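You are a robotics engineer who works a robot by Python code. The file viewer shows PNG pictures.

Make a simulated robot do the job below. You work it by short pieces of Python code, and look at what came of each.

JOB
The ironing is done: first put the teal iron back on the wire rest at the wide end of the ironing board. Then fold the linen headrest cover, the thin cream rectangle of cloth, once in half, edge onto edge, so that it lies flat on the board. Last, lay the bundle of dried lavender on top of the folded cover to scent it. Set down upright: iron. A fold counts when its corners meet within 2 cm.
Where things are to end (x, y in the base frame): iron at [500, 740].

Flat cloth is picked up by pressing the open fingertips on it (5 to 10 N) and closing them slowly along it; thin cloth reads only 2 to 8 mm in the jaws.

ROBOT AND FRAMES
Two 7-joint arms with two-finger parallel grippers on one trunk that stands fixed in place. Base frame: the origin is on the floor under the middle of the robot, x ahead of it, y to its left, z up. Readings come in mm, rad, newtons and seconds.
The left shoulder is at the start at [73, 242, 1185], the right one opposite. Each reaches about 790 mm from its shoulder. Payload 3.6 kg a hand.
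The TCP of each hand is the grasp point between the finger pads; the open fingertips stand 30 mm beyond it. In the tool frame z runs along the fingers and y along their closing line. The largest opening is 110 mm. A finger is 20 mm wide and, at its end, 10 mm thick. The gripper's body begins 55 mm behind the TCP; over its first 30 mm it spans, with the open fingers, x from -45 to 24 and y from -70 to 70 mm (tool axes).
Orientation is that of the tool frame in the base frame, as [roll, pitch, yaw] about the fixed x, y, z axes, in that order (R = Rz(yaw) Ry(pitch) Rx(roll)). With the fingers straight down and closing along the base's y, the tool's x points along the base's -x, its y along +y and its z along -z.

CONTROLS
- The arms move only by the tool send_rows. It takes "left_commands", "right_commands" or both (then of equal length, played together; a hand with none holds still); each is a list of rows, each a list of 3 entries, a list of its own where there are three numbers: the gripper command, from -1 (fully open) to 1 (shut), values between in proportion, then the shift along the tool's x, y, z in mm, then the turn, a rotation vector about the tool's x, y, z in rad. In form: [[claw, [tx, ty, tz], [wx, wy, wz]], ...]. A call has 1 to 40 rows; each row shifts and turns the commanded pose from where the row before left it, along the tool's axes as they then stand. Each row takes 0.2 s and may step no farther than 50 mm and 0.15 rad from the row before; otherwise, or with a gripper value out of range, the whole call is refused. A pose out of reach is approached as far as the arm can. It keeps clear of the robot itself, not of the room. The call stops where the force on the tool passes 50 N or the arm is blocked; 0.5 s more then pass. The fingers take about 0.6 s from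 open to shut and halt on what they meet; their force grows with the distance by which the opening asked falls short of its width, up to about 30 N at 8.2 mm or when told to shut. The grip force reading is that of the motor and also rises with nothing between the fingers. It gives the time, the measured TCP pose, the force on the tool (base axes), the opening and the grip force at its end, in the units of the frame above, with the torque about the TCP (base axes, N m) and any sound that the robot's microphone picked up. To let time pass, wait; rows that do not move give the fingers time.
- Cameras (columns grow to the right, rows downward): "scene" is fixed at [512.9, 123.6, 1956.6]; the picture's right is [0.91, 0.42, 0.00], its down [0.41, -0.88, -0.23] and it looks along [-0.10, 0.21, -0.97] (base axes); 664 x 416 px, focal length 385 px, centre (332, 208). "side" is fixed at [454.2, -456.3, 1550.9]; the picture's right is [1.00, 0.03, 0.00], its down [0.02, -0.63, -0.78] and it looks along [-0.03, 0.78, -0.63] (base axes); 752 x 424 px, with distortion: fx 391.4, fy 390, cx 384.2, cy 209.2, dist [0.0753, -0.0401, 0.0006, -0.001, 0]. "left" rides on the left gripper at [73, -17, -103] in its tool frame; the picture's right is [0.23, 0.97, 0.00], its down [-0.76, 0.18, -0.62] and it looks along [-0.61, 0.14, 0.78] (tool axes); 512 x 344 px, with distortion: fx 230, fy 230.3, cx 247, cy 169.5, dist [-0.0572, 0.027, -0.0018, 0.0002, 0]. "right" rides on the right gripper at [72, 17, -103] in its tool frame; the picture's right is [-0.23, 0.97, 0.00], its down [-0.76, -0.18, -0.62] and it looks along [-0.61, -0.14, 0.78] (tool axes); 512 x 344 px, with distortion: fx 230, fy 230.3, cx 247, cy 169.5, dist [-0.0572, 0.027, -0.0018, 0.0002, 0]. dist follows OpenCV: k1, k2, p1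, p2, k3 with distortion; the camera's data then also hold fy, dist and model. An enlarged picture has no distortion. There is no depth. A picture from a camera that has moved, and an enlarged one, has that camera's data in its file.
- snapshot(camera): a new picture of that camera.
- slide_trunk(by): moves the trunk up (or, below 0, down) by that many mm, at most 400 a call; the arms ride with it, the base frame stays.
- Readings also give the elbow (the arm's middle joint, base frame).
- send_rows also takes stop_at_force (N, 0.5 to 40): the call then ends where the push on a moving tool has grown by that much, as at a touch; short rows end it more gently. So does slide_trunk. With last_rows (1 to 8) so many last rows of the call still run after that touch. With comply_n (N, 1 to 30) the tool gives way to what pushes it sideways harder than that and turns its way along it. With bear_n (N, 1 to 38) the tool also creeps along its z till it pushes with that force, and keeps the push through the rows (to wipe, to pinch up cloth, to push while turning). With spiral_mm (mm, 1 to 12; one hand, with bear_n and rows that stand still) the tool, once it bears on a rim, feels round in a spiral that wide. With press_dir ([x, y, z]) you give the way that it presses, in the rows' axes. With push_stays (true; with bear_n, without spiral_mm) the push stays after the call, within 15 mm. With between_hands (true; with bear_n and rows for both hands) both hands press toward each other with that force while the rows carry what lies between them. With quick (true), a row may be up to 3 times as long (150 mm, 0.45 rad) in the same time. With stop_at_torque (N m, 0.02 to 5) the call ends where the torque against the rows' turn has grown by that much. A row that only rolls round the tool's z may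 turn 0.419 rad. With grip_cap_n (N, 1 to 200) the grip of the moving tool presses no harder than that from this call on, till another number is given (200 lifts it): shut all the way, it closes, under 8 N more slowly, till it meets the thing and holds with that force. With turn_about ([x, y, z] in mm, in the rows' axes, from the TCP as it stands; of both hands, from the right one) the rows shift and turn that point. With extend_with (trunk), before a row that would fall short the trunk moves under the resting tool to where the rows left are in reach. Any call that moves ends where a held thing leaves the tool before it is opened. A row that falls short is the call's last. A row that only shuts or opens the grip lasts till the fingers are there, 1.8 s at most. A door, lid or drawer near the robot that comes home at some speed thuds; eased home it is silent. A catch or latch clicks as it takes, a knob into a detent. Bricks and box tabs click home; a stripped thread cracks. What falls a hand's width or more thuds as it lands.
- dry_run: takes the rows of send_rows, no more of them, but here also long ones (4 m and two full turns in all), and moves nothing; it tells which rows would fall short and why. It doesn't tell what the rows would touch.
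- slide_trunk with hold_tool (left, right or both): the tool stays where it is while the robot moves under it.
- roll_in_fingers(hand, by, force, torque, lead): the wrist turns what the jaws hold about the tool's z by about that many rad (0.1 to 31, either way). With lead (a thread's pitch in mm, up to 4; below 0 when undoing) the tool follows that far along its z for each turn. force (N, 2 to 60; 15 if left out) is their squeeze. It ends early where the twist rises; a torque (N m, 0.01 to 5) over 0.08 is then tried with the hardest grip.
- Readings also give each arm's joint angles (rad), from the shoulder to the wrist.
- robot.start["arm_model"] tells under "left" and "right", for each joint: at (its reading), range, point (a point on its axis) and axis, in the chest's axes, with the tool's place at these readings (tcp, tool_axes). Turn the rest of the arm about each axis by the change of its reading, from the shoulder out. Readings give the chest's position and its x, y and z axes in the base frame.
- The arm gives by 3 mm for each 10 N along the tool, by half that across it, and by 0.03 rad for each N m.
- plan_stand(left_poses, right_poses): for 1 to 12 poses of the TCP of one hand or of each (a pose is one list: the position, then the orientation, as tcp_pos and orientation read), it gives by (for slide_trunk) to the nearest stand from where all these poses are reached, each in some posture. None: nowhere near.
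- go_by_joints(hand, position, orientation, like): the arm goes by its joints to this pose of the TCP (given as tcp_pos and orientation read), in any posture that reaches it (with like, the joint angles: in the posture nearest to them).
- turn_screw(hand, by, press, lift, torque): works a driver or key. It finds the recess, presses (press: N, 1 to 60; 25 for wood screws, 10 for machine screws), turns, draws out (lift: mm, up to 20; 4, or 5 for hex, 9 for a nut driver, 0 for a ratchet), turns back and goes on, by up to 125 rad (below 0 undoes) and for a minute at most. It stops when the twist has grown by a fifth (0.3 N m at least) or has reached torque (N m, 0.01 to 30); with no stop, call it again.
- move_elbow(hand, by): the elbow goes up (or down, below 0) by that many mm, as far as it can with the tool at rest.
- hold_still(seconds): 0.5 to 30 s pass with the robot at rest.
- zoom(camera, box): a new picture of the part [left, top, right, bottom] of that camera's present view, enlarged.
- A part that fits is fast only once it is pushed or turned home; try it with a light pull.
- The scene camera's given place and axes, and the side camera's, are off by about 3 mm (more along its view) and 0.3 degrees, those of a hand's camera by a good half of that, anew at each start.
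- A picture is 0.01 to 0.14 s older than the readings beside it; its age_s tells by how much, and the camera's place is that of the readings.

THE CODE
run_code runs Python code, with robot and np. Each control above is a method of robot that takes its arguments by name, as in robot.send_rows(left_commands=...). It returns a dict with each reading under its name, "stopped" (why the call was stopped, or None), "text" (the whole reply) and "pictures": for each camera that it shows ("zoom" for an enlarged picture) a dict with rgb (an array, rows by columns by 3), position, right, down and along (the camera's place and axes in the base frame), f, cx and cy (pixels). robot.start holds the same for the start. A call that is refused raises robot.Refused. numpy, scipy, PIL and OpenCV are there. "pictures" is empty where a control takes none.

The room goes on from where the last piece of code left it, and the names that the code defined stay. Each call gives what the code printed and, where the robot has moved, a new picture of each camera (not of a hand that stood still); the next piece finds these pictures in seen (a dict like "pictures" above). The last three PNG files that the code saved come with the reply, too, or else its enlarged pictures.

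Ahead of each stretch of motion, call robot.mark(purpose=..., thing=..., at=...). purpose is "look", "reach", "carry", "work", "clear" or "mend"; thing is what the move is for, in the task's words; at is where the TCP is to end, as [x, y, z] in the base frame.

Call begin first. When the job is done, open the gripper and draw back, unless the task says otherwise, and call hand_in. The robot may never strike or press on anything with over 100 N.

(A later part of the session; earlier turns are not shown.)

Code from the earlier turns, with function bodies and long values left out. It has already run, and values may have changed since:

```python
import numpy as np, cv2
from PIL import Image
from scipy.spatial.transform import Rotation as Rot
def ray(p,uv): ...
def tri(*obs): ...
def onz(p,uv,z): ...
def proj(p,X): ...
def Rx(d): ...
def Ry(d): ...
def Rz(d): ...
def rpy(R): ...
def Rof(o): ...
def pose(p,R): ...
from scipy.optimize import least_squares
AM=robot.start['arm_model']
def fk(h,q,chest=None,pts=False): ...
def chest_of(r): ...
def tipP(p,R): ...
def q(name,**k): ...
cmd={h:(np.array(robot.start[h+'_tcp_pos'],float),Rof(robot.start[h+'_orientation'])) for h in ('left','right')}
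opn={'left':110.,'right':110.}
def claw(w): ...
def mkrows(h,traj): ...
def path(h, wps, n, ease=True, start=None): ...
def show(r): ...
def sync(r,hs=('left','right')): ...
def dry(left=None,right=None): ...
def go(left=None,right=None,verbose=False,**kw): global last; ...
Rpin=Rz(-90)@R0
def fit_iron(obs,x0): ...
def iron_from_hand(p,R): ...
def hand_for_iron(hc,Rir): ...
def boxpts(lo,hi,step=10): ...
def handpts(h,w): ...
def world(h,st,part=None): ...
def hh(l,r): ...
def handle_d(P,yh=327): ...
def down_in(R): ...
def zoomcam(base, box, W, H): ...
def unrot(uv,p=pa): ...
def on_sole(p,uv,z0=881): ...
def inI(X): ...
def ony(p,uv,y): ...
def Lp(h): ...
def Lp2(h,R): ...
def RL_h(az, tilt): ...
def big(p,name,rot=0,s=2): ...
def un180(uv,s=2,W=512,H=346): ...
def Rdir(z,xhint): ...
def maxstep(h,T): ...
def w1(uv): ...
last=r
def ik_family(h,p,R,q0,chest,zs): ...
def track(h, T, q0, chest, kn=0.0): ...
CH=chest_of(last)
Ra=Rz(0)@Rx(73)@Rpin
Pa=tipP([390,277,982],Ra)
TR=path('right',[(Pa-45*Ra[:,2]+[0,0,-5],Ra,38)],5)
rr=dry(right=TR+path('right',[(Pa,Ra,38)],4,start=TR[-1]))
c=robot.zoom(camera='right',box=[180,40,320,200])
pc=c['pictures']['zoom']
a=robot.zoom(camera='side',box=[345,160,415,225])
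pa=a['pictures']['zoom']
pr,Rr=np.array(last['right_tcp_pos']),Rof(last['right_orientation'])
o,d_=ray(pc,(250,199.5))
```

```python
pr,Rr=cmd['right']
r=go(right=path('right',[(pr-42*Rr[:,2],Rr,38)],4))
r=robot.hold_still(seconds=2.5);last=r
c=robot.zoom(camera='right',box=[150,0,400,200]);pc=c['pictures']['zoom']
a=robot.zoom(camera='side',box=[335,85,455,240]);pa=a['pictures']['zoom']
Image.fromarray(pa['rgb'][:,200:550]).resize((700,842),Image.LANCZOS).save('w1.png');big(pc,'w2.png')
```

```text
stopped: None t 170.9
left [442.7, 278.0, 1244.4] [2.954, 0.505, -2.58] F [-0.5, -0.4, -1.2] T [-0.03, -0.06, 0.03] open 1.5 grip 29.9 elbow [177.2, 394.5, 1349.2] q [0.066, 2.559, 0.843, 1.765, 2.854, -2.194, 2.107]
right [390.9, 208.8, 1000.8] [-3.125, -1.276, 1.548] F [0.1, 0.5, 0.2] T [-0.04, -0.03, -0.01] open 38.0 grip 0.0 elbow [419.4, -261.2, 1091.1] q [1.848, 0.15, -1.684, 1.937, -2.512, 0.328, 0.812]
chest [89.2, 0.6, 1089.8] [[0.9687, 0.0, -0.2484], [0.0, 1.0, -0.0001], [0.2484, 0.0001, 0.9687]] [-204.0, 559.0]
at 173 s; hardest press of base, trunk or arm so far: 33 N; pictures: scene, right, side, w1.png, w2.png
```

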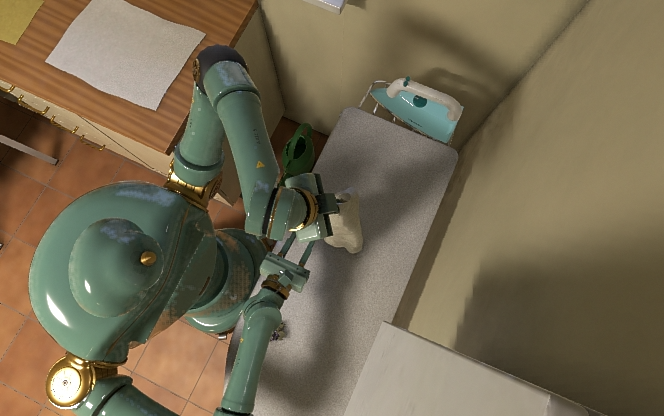

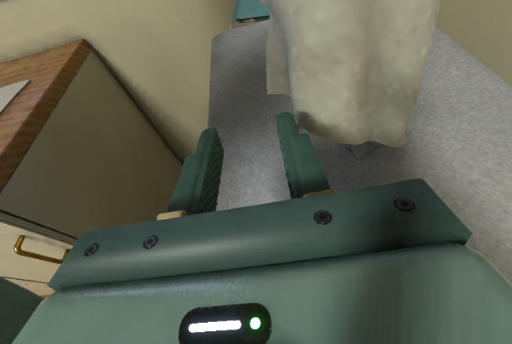

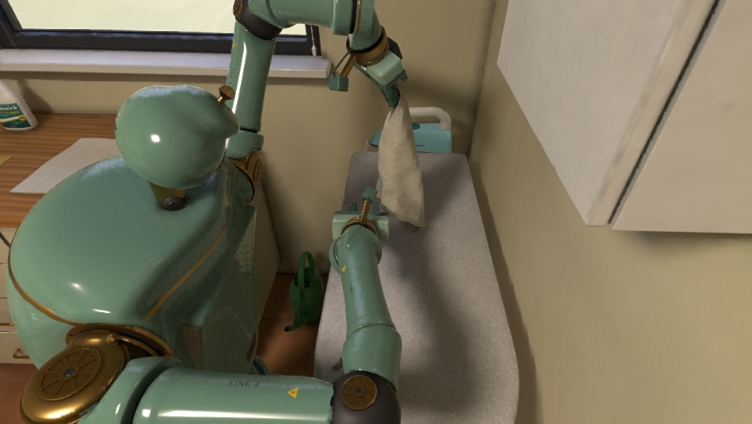

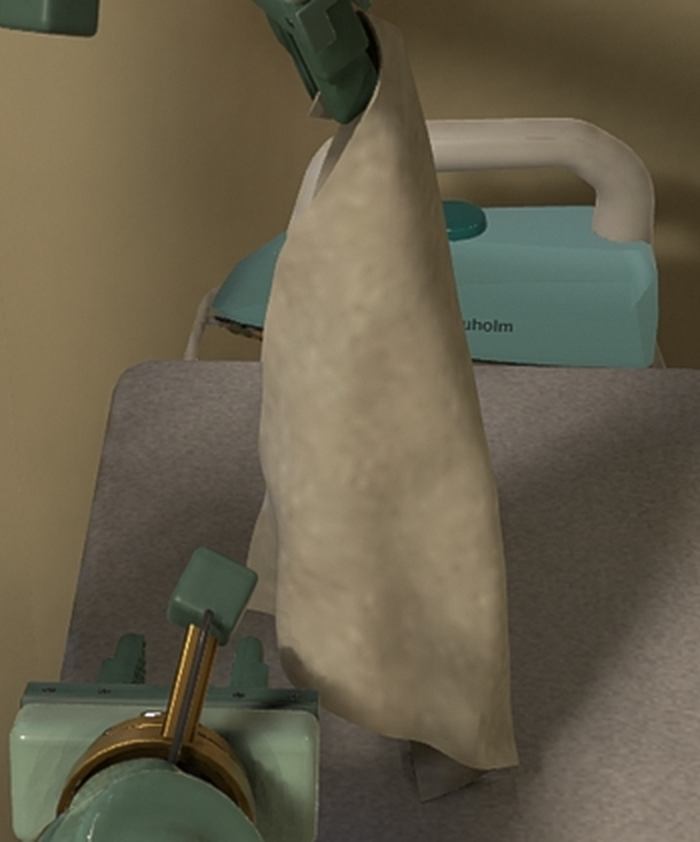

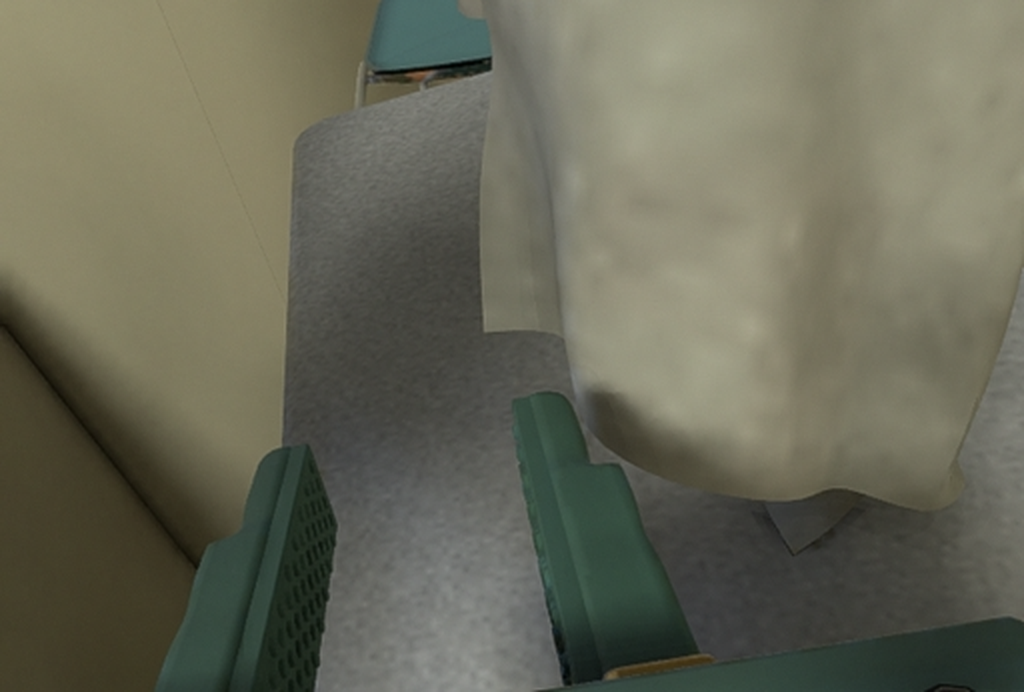

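```python
sync(last,('left',))
pl,Rl=cmd['left'];pr,Rr=cmd['right']
Rt=Rdir((0.32,0.42,-0.85),(0.1,1,0))
Rmid=Rl@Rot.from_rotvec(0.5*Rot.from_matrix(Rl.T@Rt).as_rotvec()).as_matrix()
print(np.degrees(Rot.from_matrix(Rl.T@Rt).as_rotvec()))
TL=path('left',[(tipP([465,305,1225],Rmid),Rmid,0),(tipP([480,320,1228],Rt),Rt,0)],23)
Ra=Rx(70)@Rpin
TR=path('right',[(np.array([430,130,1012.]),Ra,38)],8);TR+=[TR[-1]]*15
E=track('right',TR[:8],last['right_joint angles'],chest_of(last),0.7);print([round(e[0][2]) for e in E])
print(maxstep('left',TL),round(min(hh(l,r_) for l,r_ in zip(TL,TR))))
rr=dry(left=TL,right=TR)
robot.mark(purpose='mend',thing='linen headrest cover (unwind it from the fingers)',at=[float(x) for x in TL[-1][0]])
if 'every row' in rr['text']:
    r=go(left=TL,right=TR);r=robot.hold_still(seconds=1.5);last=r
```

```text
[ -1.3  -0.8 126.2]
[1096, 1101, 1111, 1123, 1138, 1153, 1166, 1174]
(np.float64(2.5), np.float64(0.131)) 149
every row is in reach
stopped: None t 178.4
left [469.9, 308.1, 1253.1] [2.79, -0.439, 1.624] F [-0.3, -0.8, -1.0] T [-0.02, -0.02, 0.05] open 1.5 grip 29.9 elbow [214.5, 422.5, 1317.8] q [-0.124, 2.449, 1.049, 1.674, 2.81, -2.435, 0.023]
right [431.2, 129.1, 1011.7] [-3.127, -1.223, 1.555] F [-0.1, -0.2, -1.2] T [-0.01, 0.0, 0.0] open 38.0 grip 0.1 elbow [399.5, -319.4, 1172.1] q [2.143, 0.342, -1.943, 1.997, -2.197, -0.01, 0.819]
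chest [90.1, 0.1, 1089.9] [[0.9688, 0.0, -0.2477], [0.0, 1.0, -0.0002], [0.2477, 0.0002, 0.9688]] [-204.0, 559.0]
at 180 s; hardest press of base, trunk or arm so far: 33 N; pictures: scene, right, left, side
```

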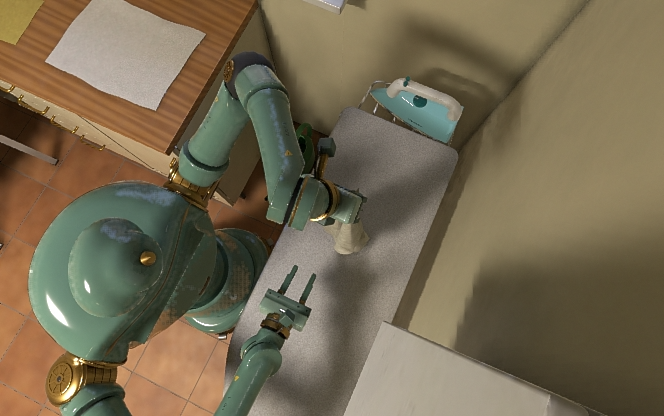

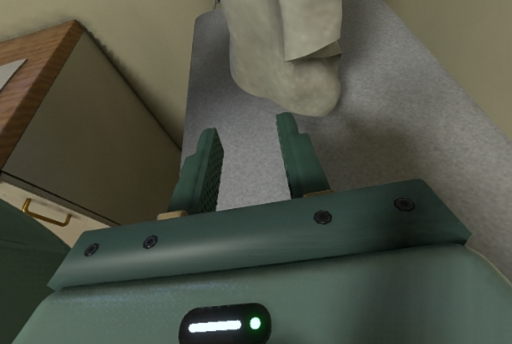

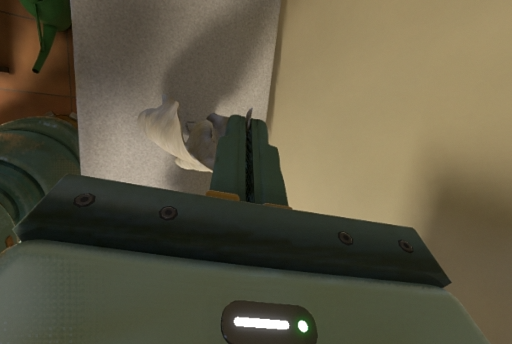

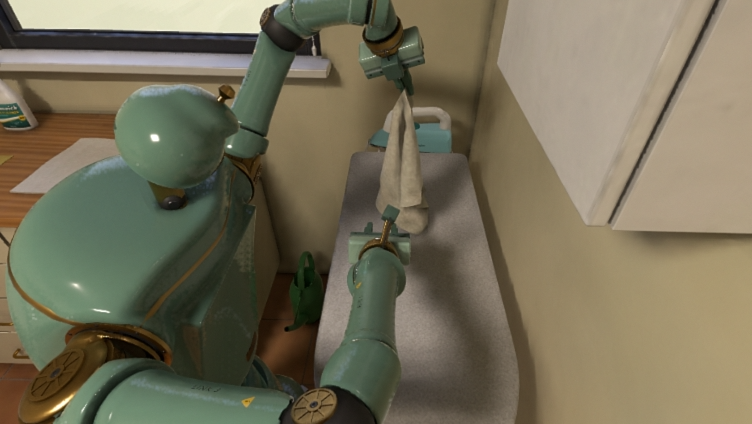

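```python
c=robot.zoom(camera='right',box=[200,0,380,130]);pc=c['pictures']['zoom']
a=robot.zoom(camera='side',box=[345,85,465,240]);pa=a['pictures']['zoom']
b=robot.zoom(camera='scene',box=[315,195,385,265]);pb=b['pictures']['zoom']
d=robot.zoom(camera='left',box=[125,80,275,190]);pd=d['pictures']['zoom']
Image.fromarray(pa['rgb'][:,200:550]).resize((700,842),Image.LANCZOS).save('w1.png')
Image.fromarray(np.hstack([pc['rgb'],pd['rgb']])).save('w2.png');big(pb,'w3.png',0,1)
```

```text
at 180 s; hardest press of base, trunk or arm so far: 33 N; pictures: w1.png, w2.png, w3.png
```

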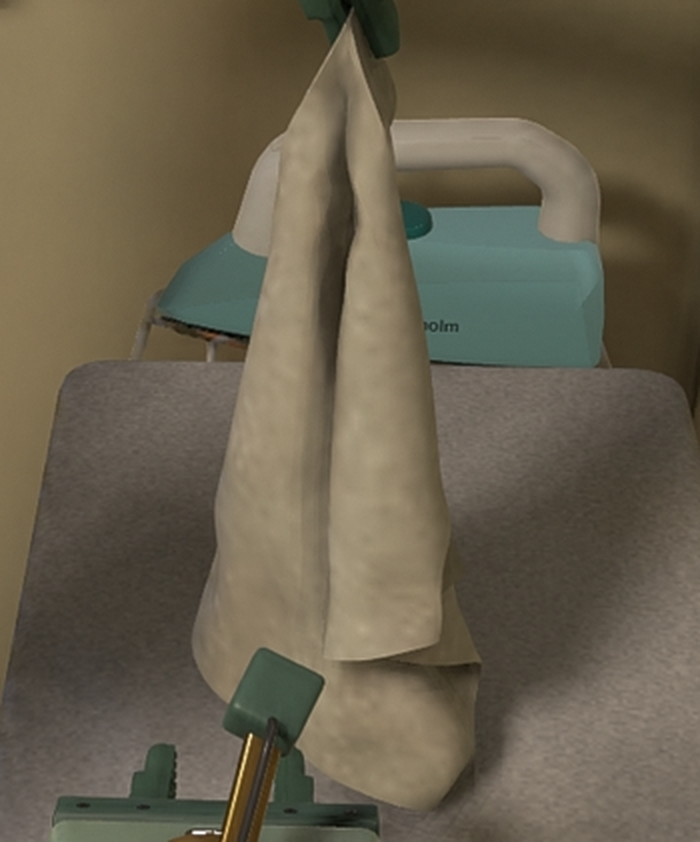

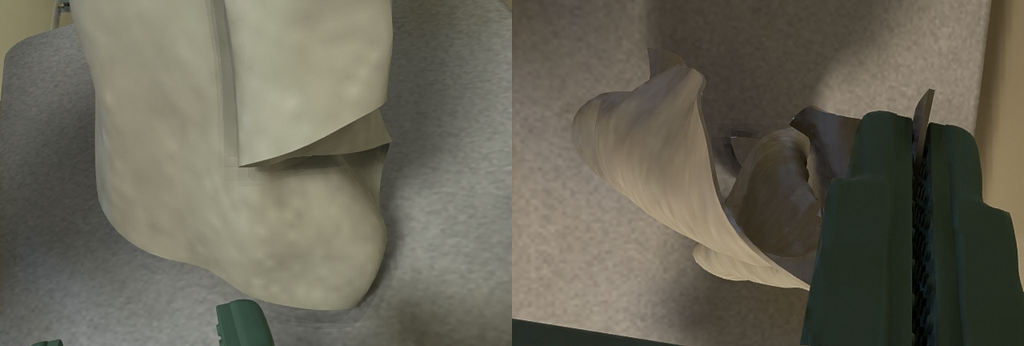

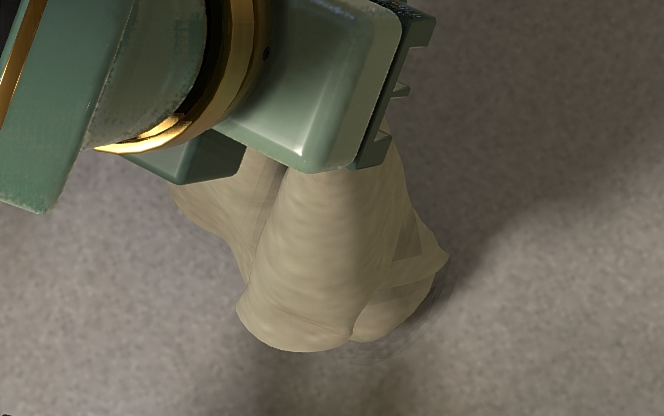

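```python
o,d_=ray(pd,(136,48))
for t in (380,400,420,440): X=o+t*d_;print(t,X,np.linalg.norm(X-(cmd['left'][0]+22*cmd['left'][1][:,2])).round(0))
print('front corner',tri((pa,w1((326,659))),(pc,(239,166)),(pb,(238,305))))
pl,Rl=cmd['left']
res_=[]
for tip,z,rot in [((520,300,1290),(0.5,0.35,-0.79),150),((520,300,1285),(0.58,0.3,-0.76),150),((530,300,1280),(0.62,0.25,-0.74),150),((530,300,1270),(0.62,0.25,-0.74),140)]:
    Re=Rdir(z,Rl[:,0])@Rz(-rot);Rm_=Rdir((np.array(z)+Rl[:,2])/2,Rl[:,0])@Rz(-rot/2)
    TL=path('left',[(tipP([(tip[0]+480)/2,310,tip[2]-8],Rm_),Rm_,0),(tipP(tip,Re),Re,0)],28)
    print(tip,z,maxstep('left',TL),'exit',(-Re[:,0]*100).round(0));rr=dry(left=TL);res_.append((TL,'every row' in rr['text']))
```

```text
380 [441.6 346.  986.4] 253.0
400 [442.9 346.7 966.5] 272.0
420 [444.2 347.4 946.5] 292.0
440 [445.4 348.1 926.6] 311.0
front corner (array([465.8, 244.8, 988.4]), array([2. , 1.8, 2.3]))
(520, 300, 1290) (0.5, 0.35, -0.79) (np.float64(5.2), np.float64(0.128)) exit [41. 71. 57.]
every row is in reach
(520, 300, 1285) (0.58, 0.3, -0.76) (np.float64(4.7), np.float64(0.128)) exit [41. 70. 59.]
every row is in reach
(530, 300, 1280) (0.62, 0.25, -0.74) (np.float64(4.4), np.float64(0.128)) exit [41. 70. 58.]
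every row is in reach
(530, 300, 1270) (0.62, 0.25, -0.74) (np.float64(3.5), np.float64(0.12)) exit [52. 57. 63.]
every row is in reach
at 180 s; hardest press of base, trunk or arm so far: 33 N; pictures: scene, side
```

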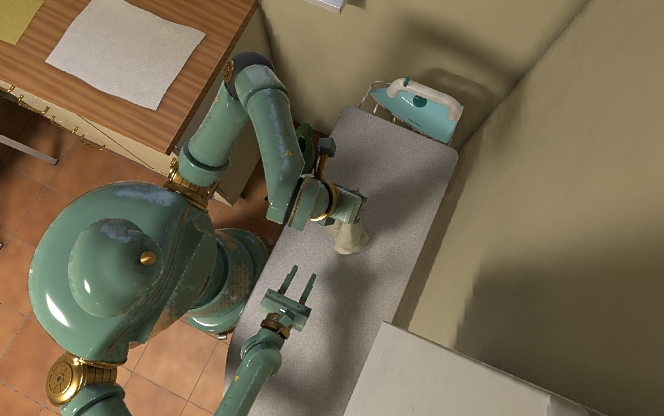

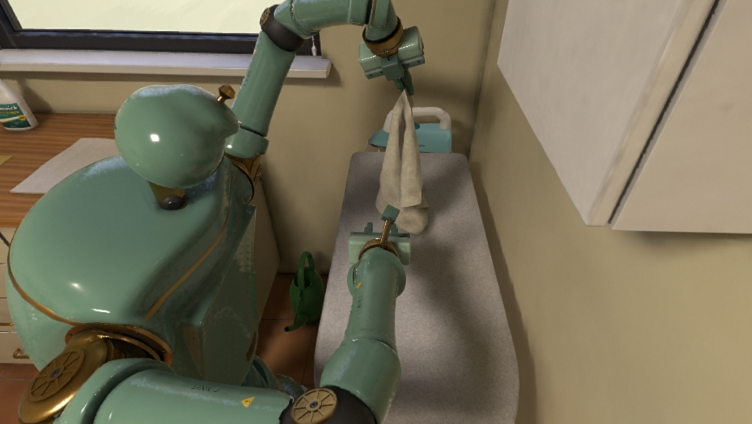

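```python
print(cmd, opn)
print(len(res_), [ (len(a[0]),a[1]) for a in res_])
from PIL import Image
a=robot.snapshot(camera='side'); b=robot.snapshot(camera='scene'); c=robot.snapshot(camera='right')
Image.fromarray(a['pictures']['side']['rgb']).resize((1504,848)).save('a.png')
Image.fromarray(b['pictures']['scene']['rgb']).resize((1328,832)).save('b.png')
Image.fromarray(c['pictures']['right']['rgb']).resize((1024,688)).save('c.png')
```

```text
{'left': (array([ 470.4,  307.4, 1253.5]), array([[-0. ,  0.9,  0.3],
       [ 0.9, -0.1,  0.4],
       [ 0.4,  0.3, -0.8]])), 'right': (array([ 430.,  130., 1012.]), array([[-0. ,  1. ,  0. ],
       [ 0.3,  0. ,  0.9],
       [ 0.9,  0. , -0.3]]))} {'left': 0.0, 'right': 38.0}
4 [(28, True), (28, True), (28, True), (28, True)]
at 180 s; hardest press of base, trunk or arm so far: 33 N; pictures: a.png, b.png, c.png
```

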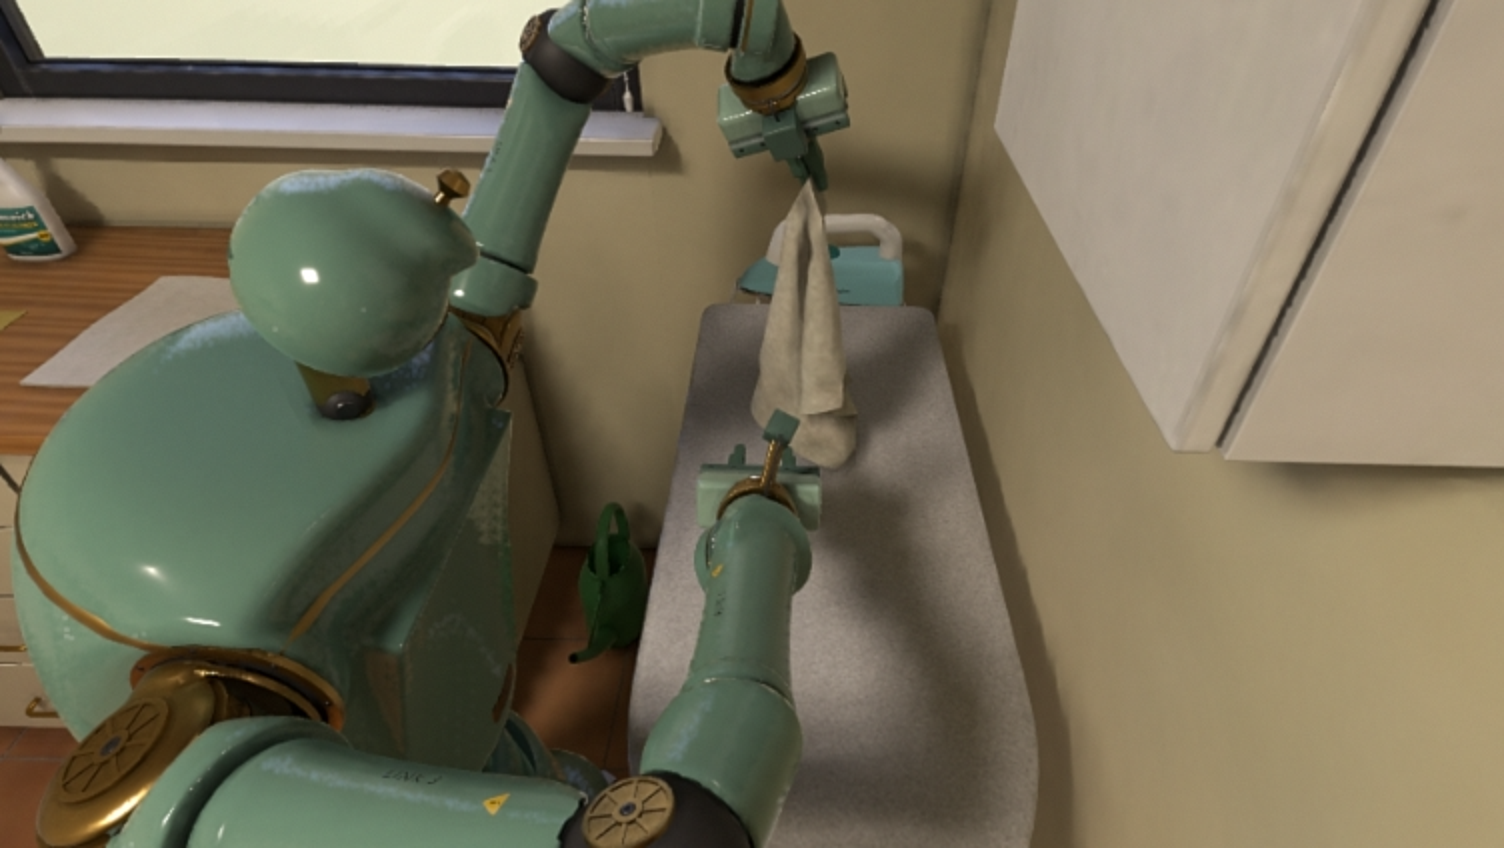

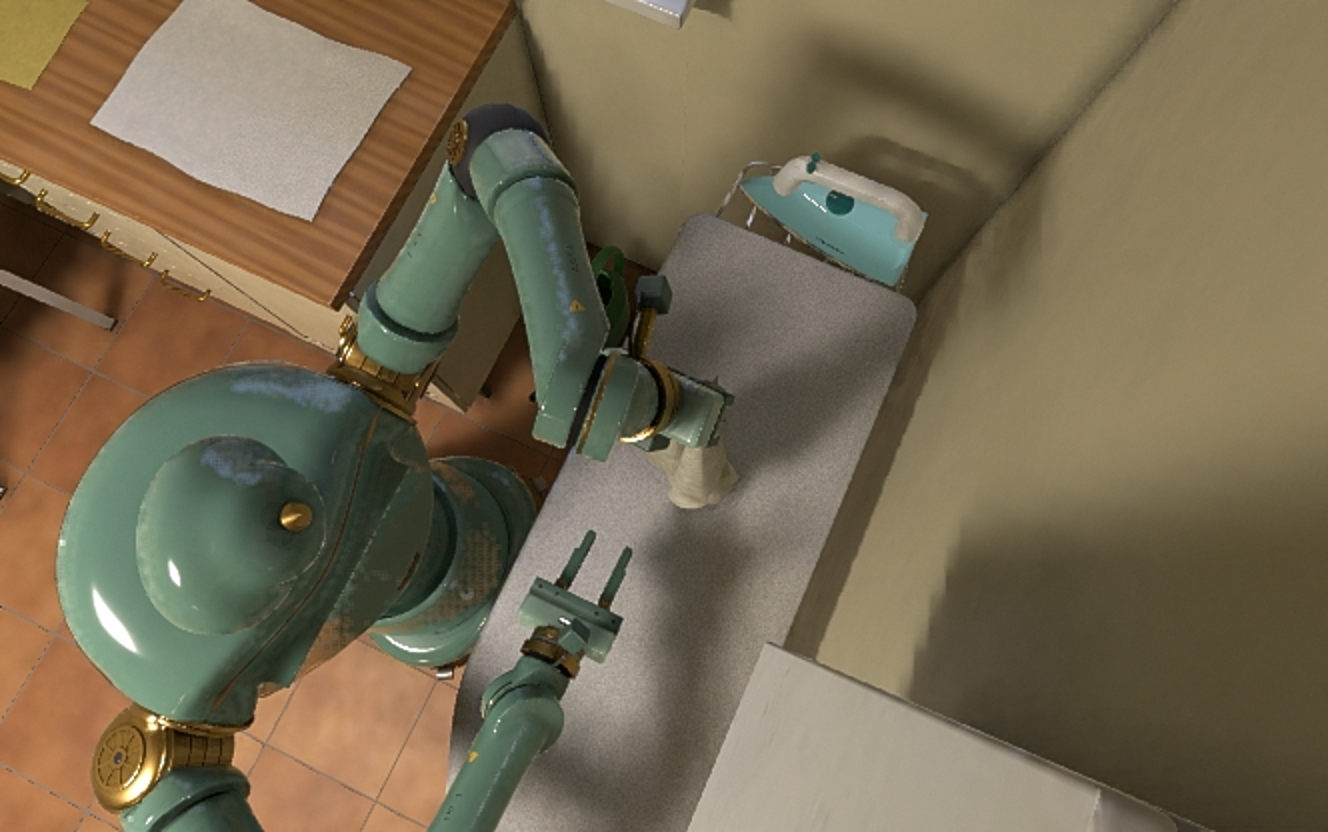

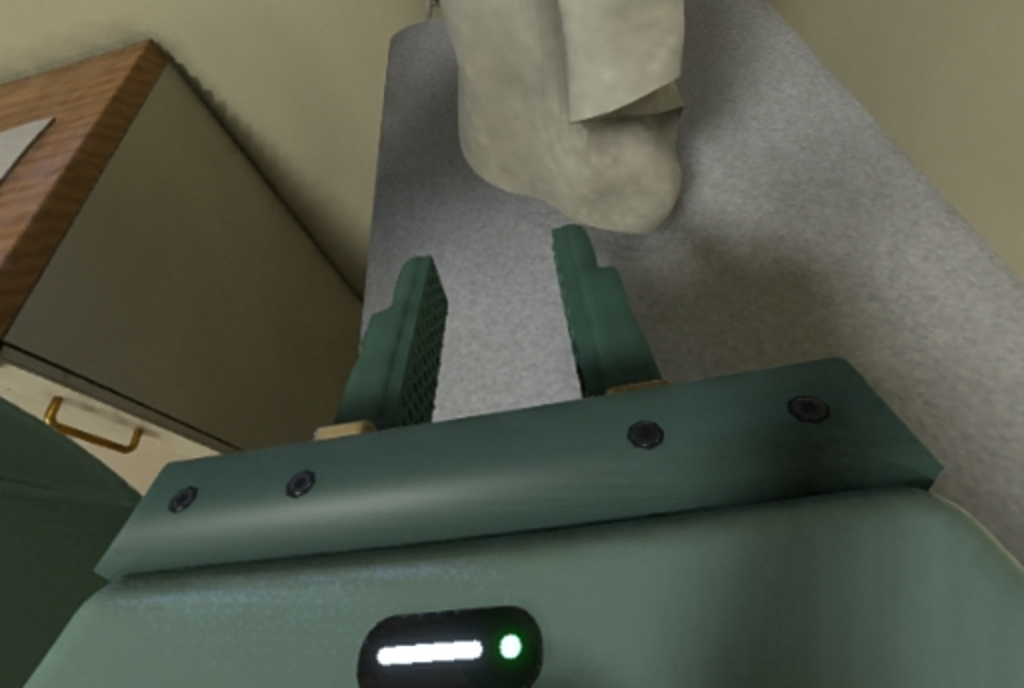

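```python
TL=res_[0][0]
print(TL[-1][0],TL[-1][1],maxstep('left',TL))
robot.mark(purpose='mend',thing='linen headrest cover',at=[float(x) for x in TL[-1][0]])
r=go(left=TL)
r=robot.hold_still(seconds=1.5)
z=robot.zoom(camera='side',box=[330,60,490,260])
Image.fromarray(z['pictures']['zoom']['rgb']).save('a.png')
c=robot.snapshot(camera='right');big(c['pictures']['right'],'c.png')
zs=z['pictures']['zoom'];cr=c['pictures']['right'];print(zs['rgb'].shape)
```

```text
[ 505.   289.5 1313.7] [[-0.4 -0.8  0.5]
 [-0.7  0.6  0.4]
 [-0.6 -0.2 -0.8]] (np.float64(5.2), np.float64(0.128))
stopped: None t 186.3
left [503.6, 290.6, 1314.7] [-2.876, 0.608, -2.095] F [-0.2, -0.5, -0.6] T [-0.01, 0.01, 0.0] open 1.5 grip 29.9 elbow [203.0, 392.8, 1341.7] q [-0.066, 2.559, 1.009, 1.475, 2.625, -2.159, 2.307]
right [430.8, 129.1, 1011.5] [-3.127, -1.223, 1.555] F [-0.9, -0.1, 0.4] T [-0.02, -0.03, 0.0] open 38.0 grip 0.1 elbow [399.5, -319.4, 1172.1] q [2.143, 0.342, -1.943, 1.995, -2.197, -0.012, 0.819]
chest [89.7, 0.1, 1089.9] [[0.9689, -0.0001, -0.2474], [0.0, 1.0, -0.0002], [0.2474, 0.0001, 0.9689]] [-204.0, 559.0]
(421, 752, 3)
at 189 s; hardest press of base, trunk or arm so far: 33 N; pictures: scene, left, side, a.png, c.png
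```

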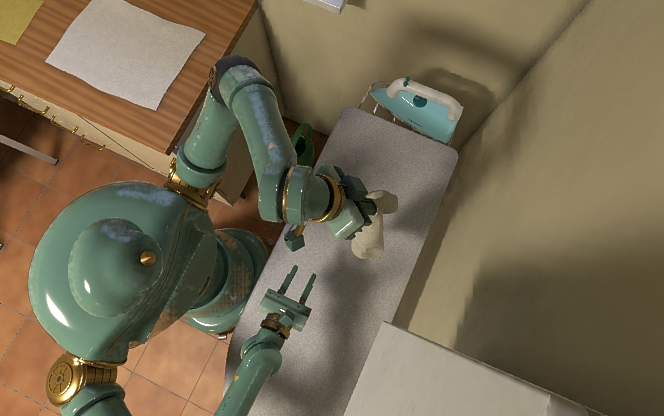

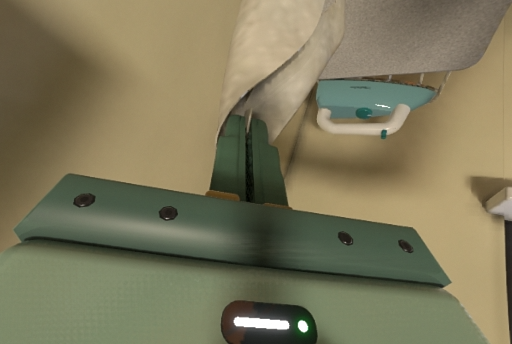

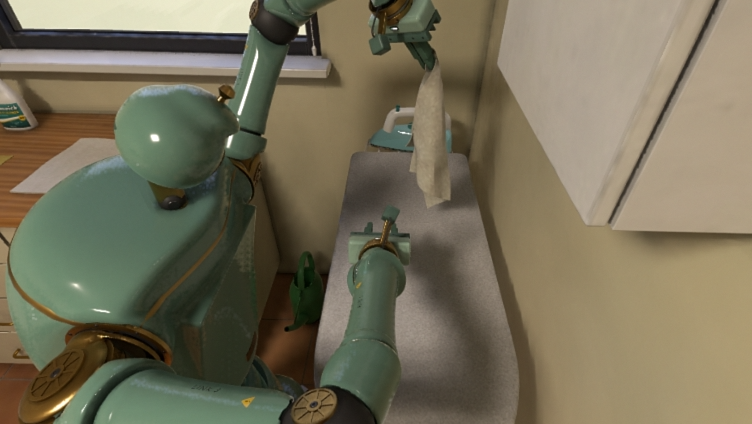

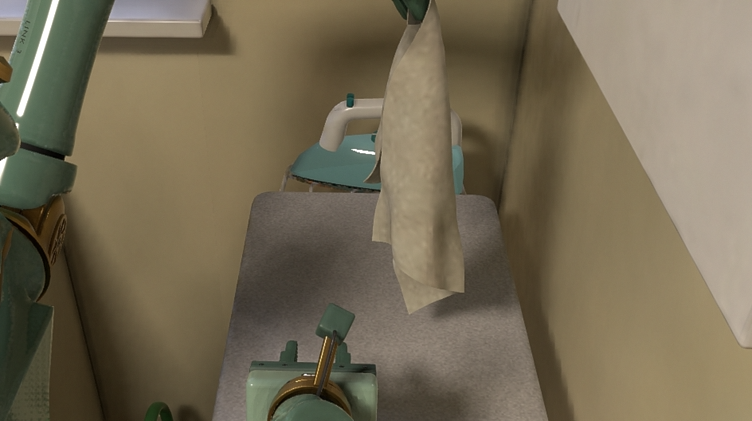

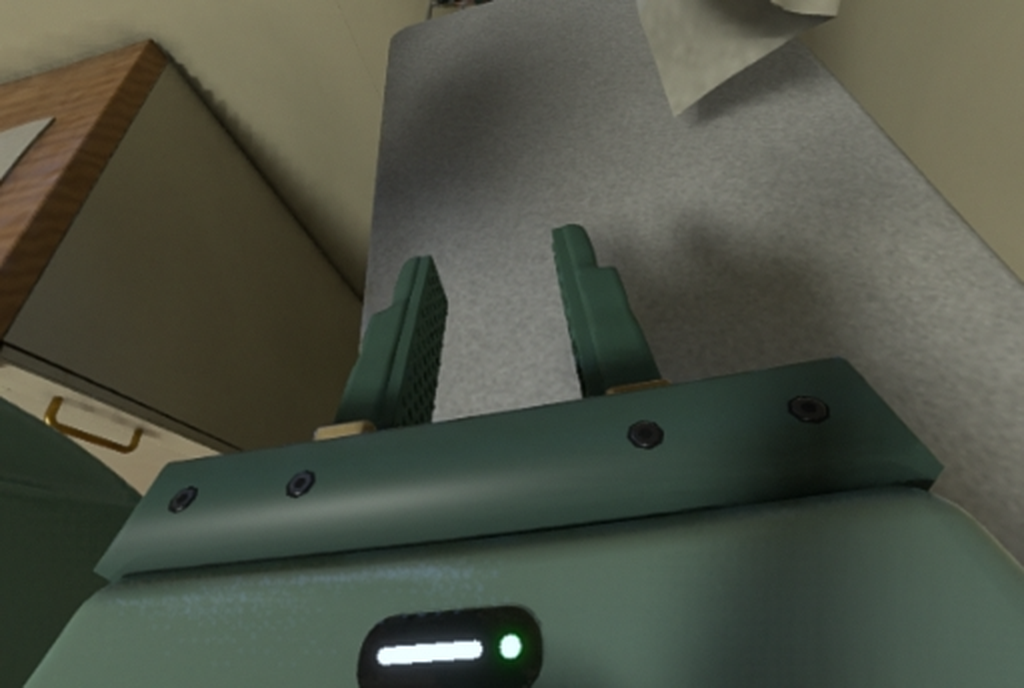

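```python
z1=robot.zoom(camera='side',box=[370,120,495,215])['pictures']['zoom']
z2=robot.zoom(camera='scene',box=[320,180,430,270])['pictures']['zoom']
z3=robot.zoom(camera='side',box=[370,45,495,140])['pictures']['zoom']
big(z1,'a.png');big(z2,'b.png');big(z3,'c.png')
```

```text
at 192 s; hardest press of base, trunk or arm so far: 33 N; pictures: a.png, b.png, c.png
```

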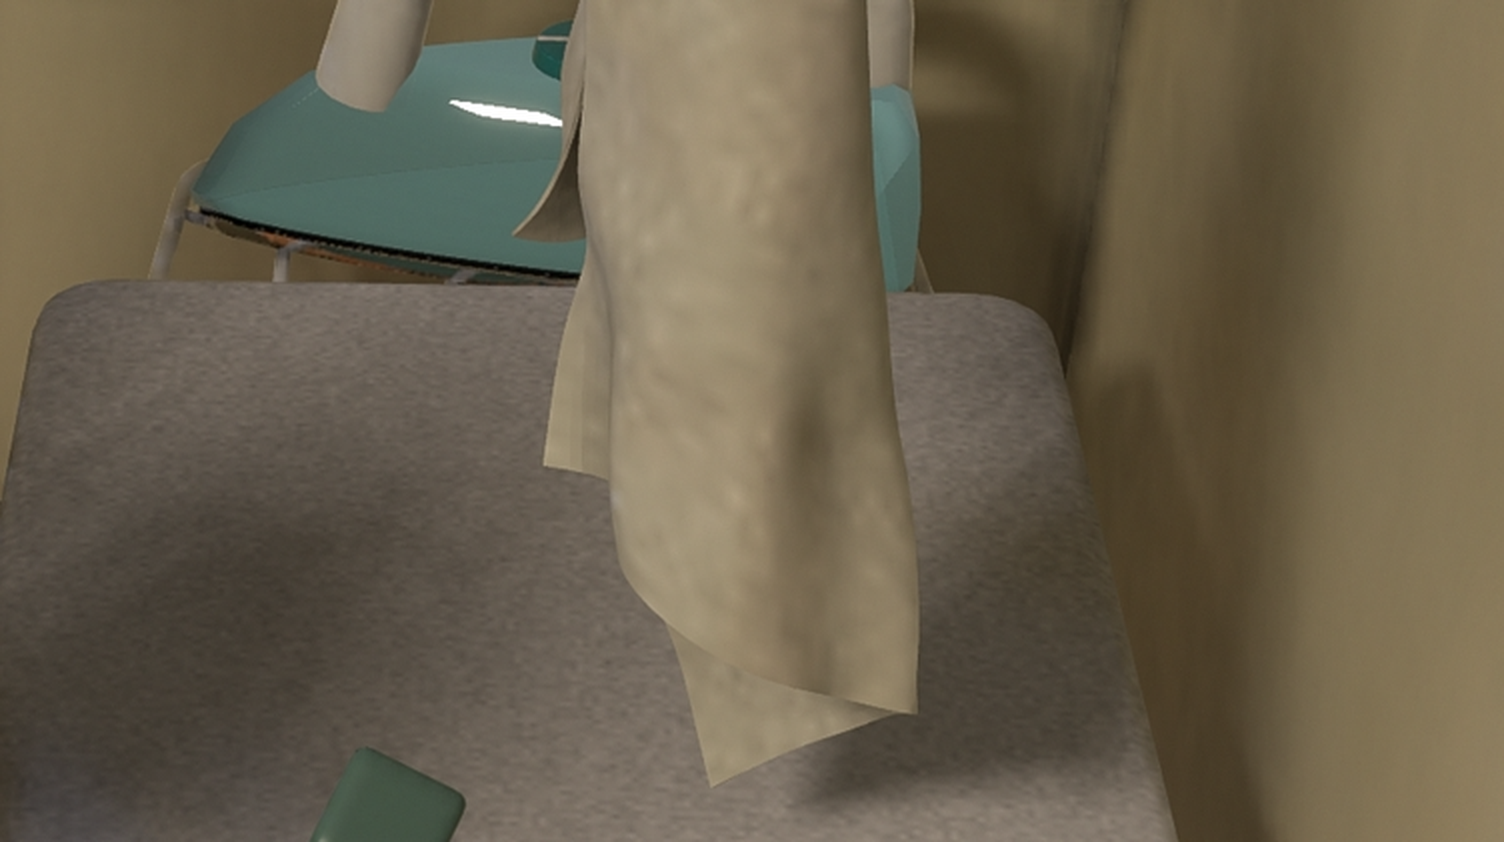

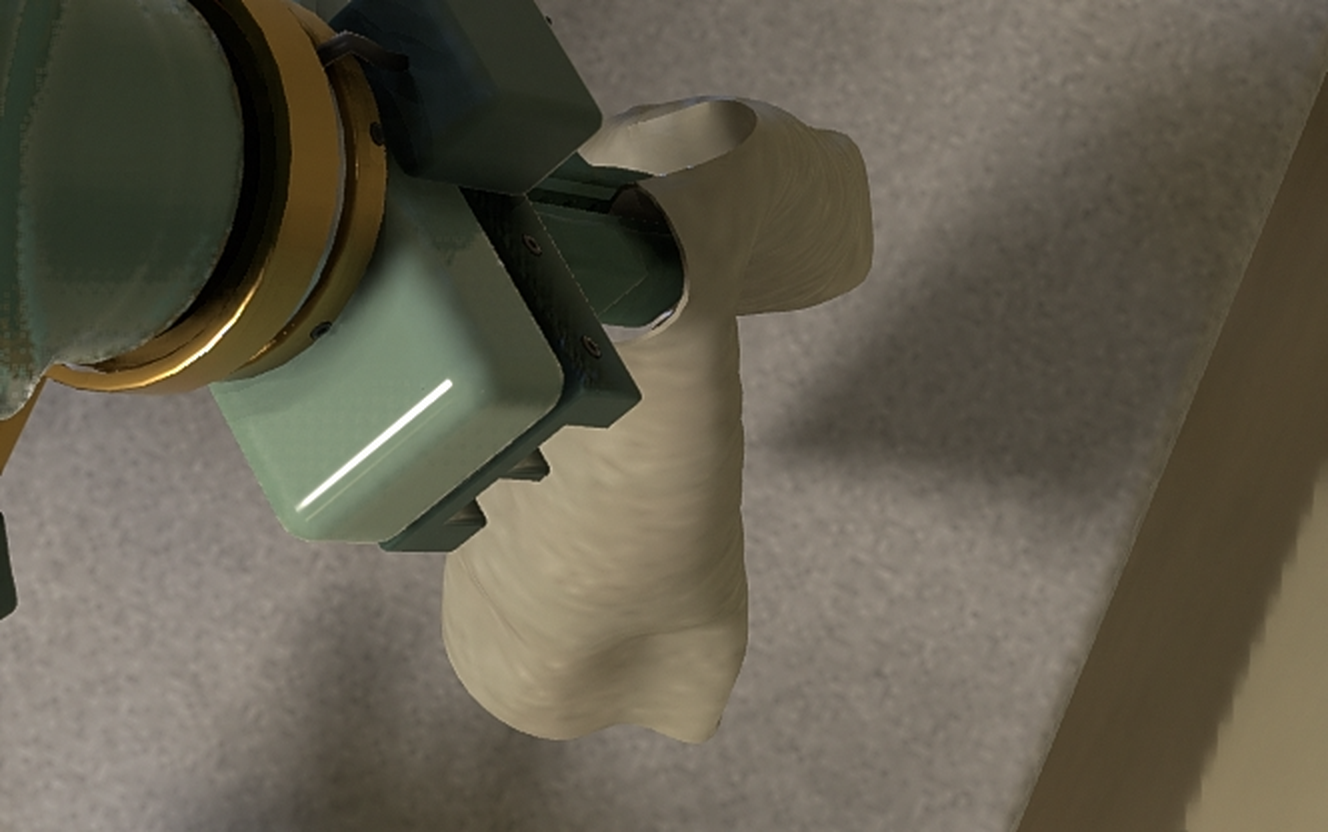

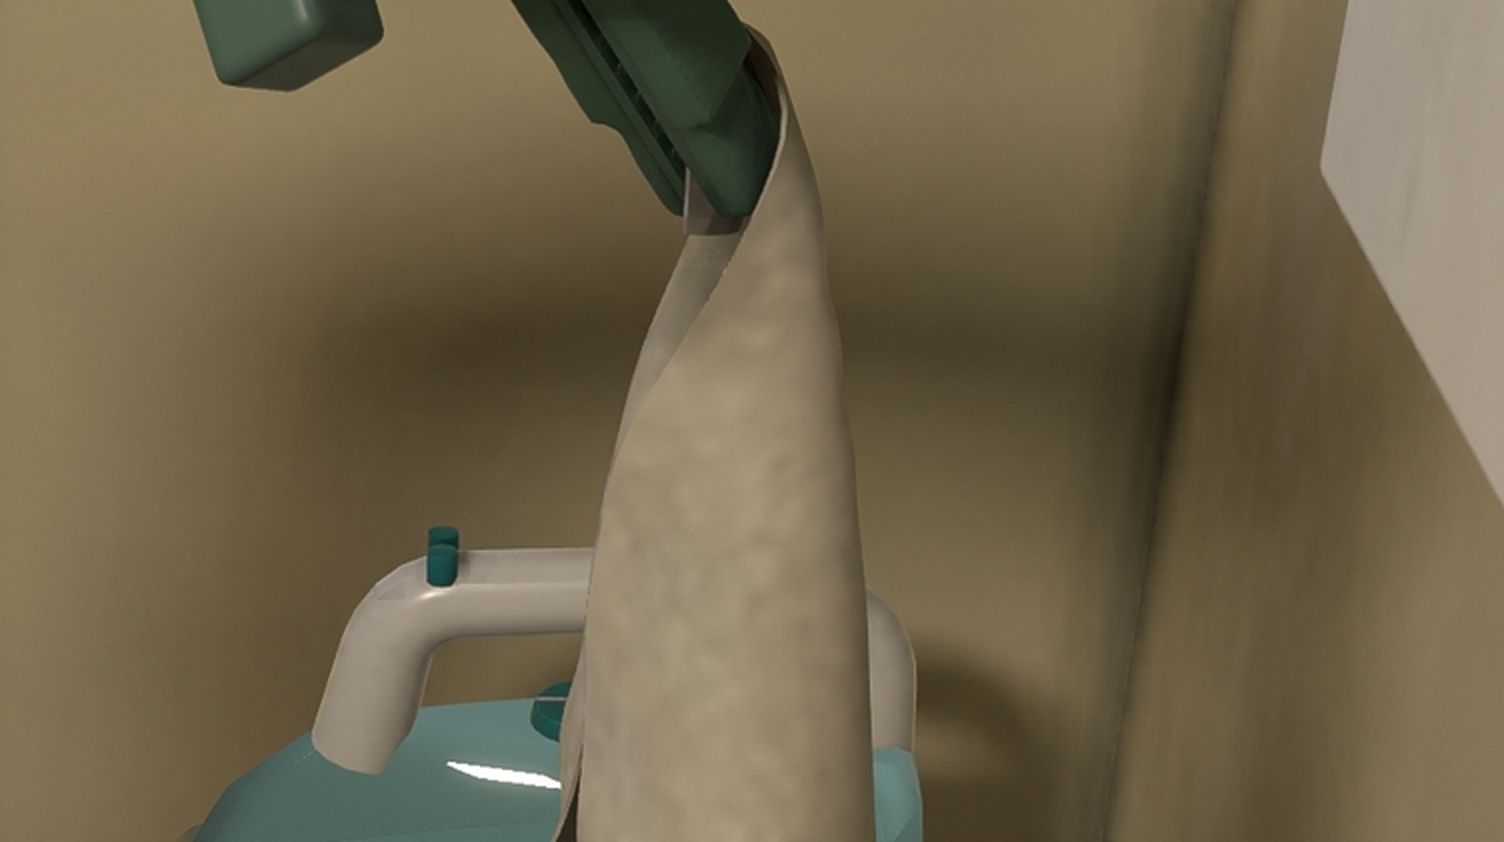

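```python
pL,RLm=np.array(last['left_tcp_pos']),Rof(last['left_orientation'])
Dtip=pL+RLm@np.array([17,0,20]);print('D',Dtip, proj(z3,Dtip)*2)
for nm,uv in (('C',(515,236)),('A',(545,465)),('B',(712,785)),('fold',(915,712))):
    uv=np.array(uv)/2
    print(nm,[ (onz(z1,uv,z).round(0).tolist(), round(np.linalg.norm(onz(z1,uv,z)-Dtip))) for z in (900,940,980,1000,1020,1040,1060)])
print(tri((z1,(712/2,785/2)),(cr,(676/2,117/2))))
print(tri((z1,(915/2,712/2)),(cr,(836/2,15/2))))
for uv in ((560,738),(710,742),(445,620),(872,240),(700,97),(750,315)):
    print(uv,[onz(z2,np.array(uv)/2,z).round(0).tolist() for z in (950,1000,1050,1290)])
l=robot.snapshot(camera='left')['pictures']['left'];big(l,'a.png',2,3)
```

```text
D [ 506.7  285.4 1289.1] [690.1 212.4]
C [([486.0, 673.0, 900.0], 550), ([484.0, 604.0, 940.0], 473), ([482.0, 535.0, 980.0], 398), ([481.0, 500.0, 1000.0], 361), ([480.0, 465.0, 1020.0], 325), ([479.0, 430.0, 1040.0], 290), ([478.0, 396.0, 1060.0], 256)]
A [([495.0, 521.0, 900.0], 455), ([492.0, 461.0, 940.0], 391), ([490.0, 401.0, 980.0], 331), ([489.0, 371.0, 1000.0], 302), ([487.0, 341.0, 1020.0], 276), ([486.0, 311.0, 1040.0], 251), ([485.0, 281.0, 1060.0], 230)]
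B [([542.0, 351.0, 900.0], 396), ([537.0, 302.0, 940.0], 351), ([531.0, 252.0, 980.0], 312), ([529.0, 227.0, 1000.0], 296), ([526.0, 202.0, 1020.0], 282), ([523.0, 178.0, 1040.0], 272), ([520.0, 153.0, 1060.0], 265)]
fold [([606.0, 389.0, 900.0], 415), ([597.0, 337.0, 940.0], 364), ([587.0, 285.0, 980.0], 320), ([583.0, 259.0, 1000.0], 300), ([578.0, 233.0, 1020.0], 283), ([573.0, 207.0, 1040.0], 270), ([569.0, 181.0, 1060.0], 259)]
(array([538. , 309.5, 931. ]), array([2.2, 2.2]))
(array([583.9, 262.7, 995.6]), array([1.4, 1.4]))
(560, 738) [[546.0, 250.0, 950.0], [545.0, 243.0, 1000.0], [543.0, 237.0, 1050.0], [535.0, 207.0, 1290.0]]
(710, 742) [[585.0, 266.0, 950.0], [581.0, 259.0, 1000.0], [578.0, 252.0, 1050.0], [561.0, 218.0, 1290.0]]
(445, 620) [[503.0, 267.0, 950.0], [504.0, 260.0, 1000.0], [504.0, 252.0, 1050.0], [506.0, 218.0, 1290.0]]
(872, 240) [[571.0, 420.0, 950.0], [568.0, 405.0, 1000.0], [565.0, 391.0, 1050.0], [551.0, 320.0, 1290.0]]
(700, 97) [[509.0, 439.0, 950.0], [509.0, 423.0, 1000.0], [509.0, 408.0, 1050.0], [510.0, 332.0, 1290.0]]
(750, 315) [[548.0, 385.0, 950.0], [546.0, 372.0, 1000.0], [544.0, 359.0, 1050.0], [536.0, 296.0, 1290.0]]
at 192 s; hardest press of base, trunk or arm so far: 33 N; pictures: a.png
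```

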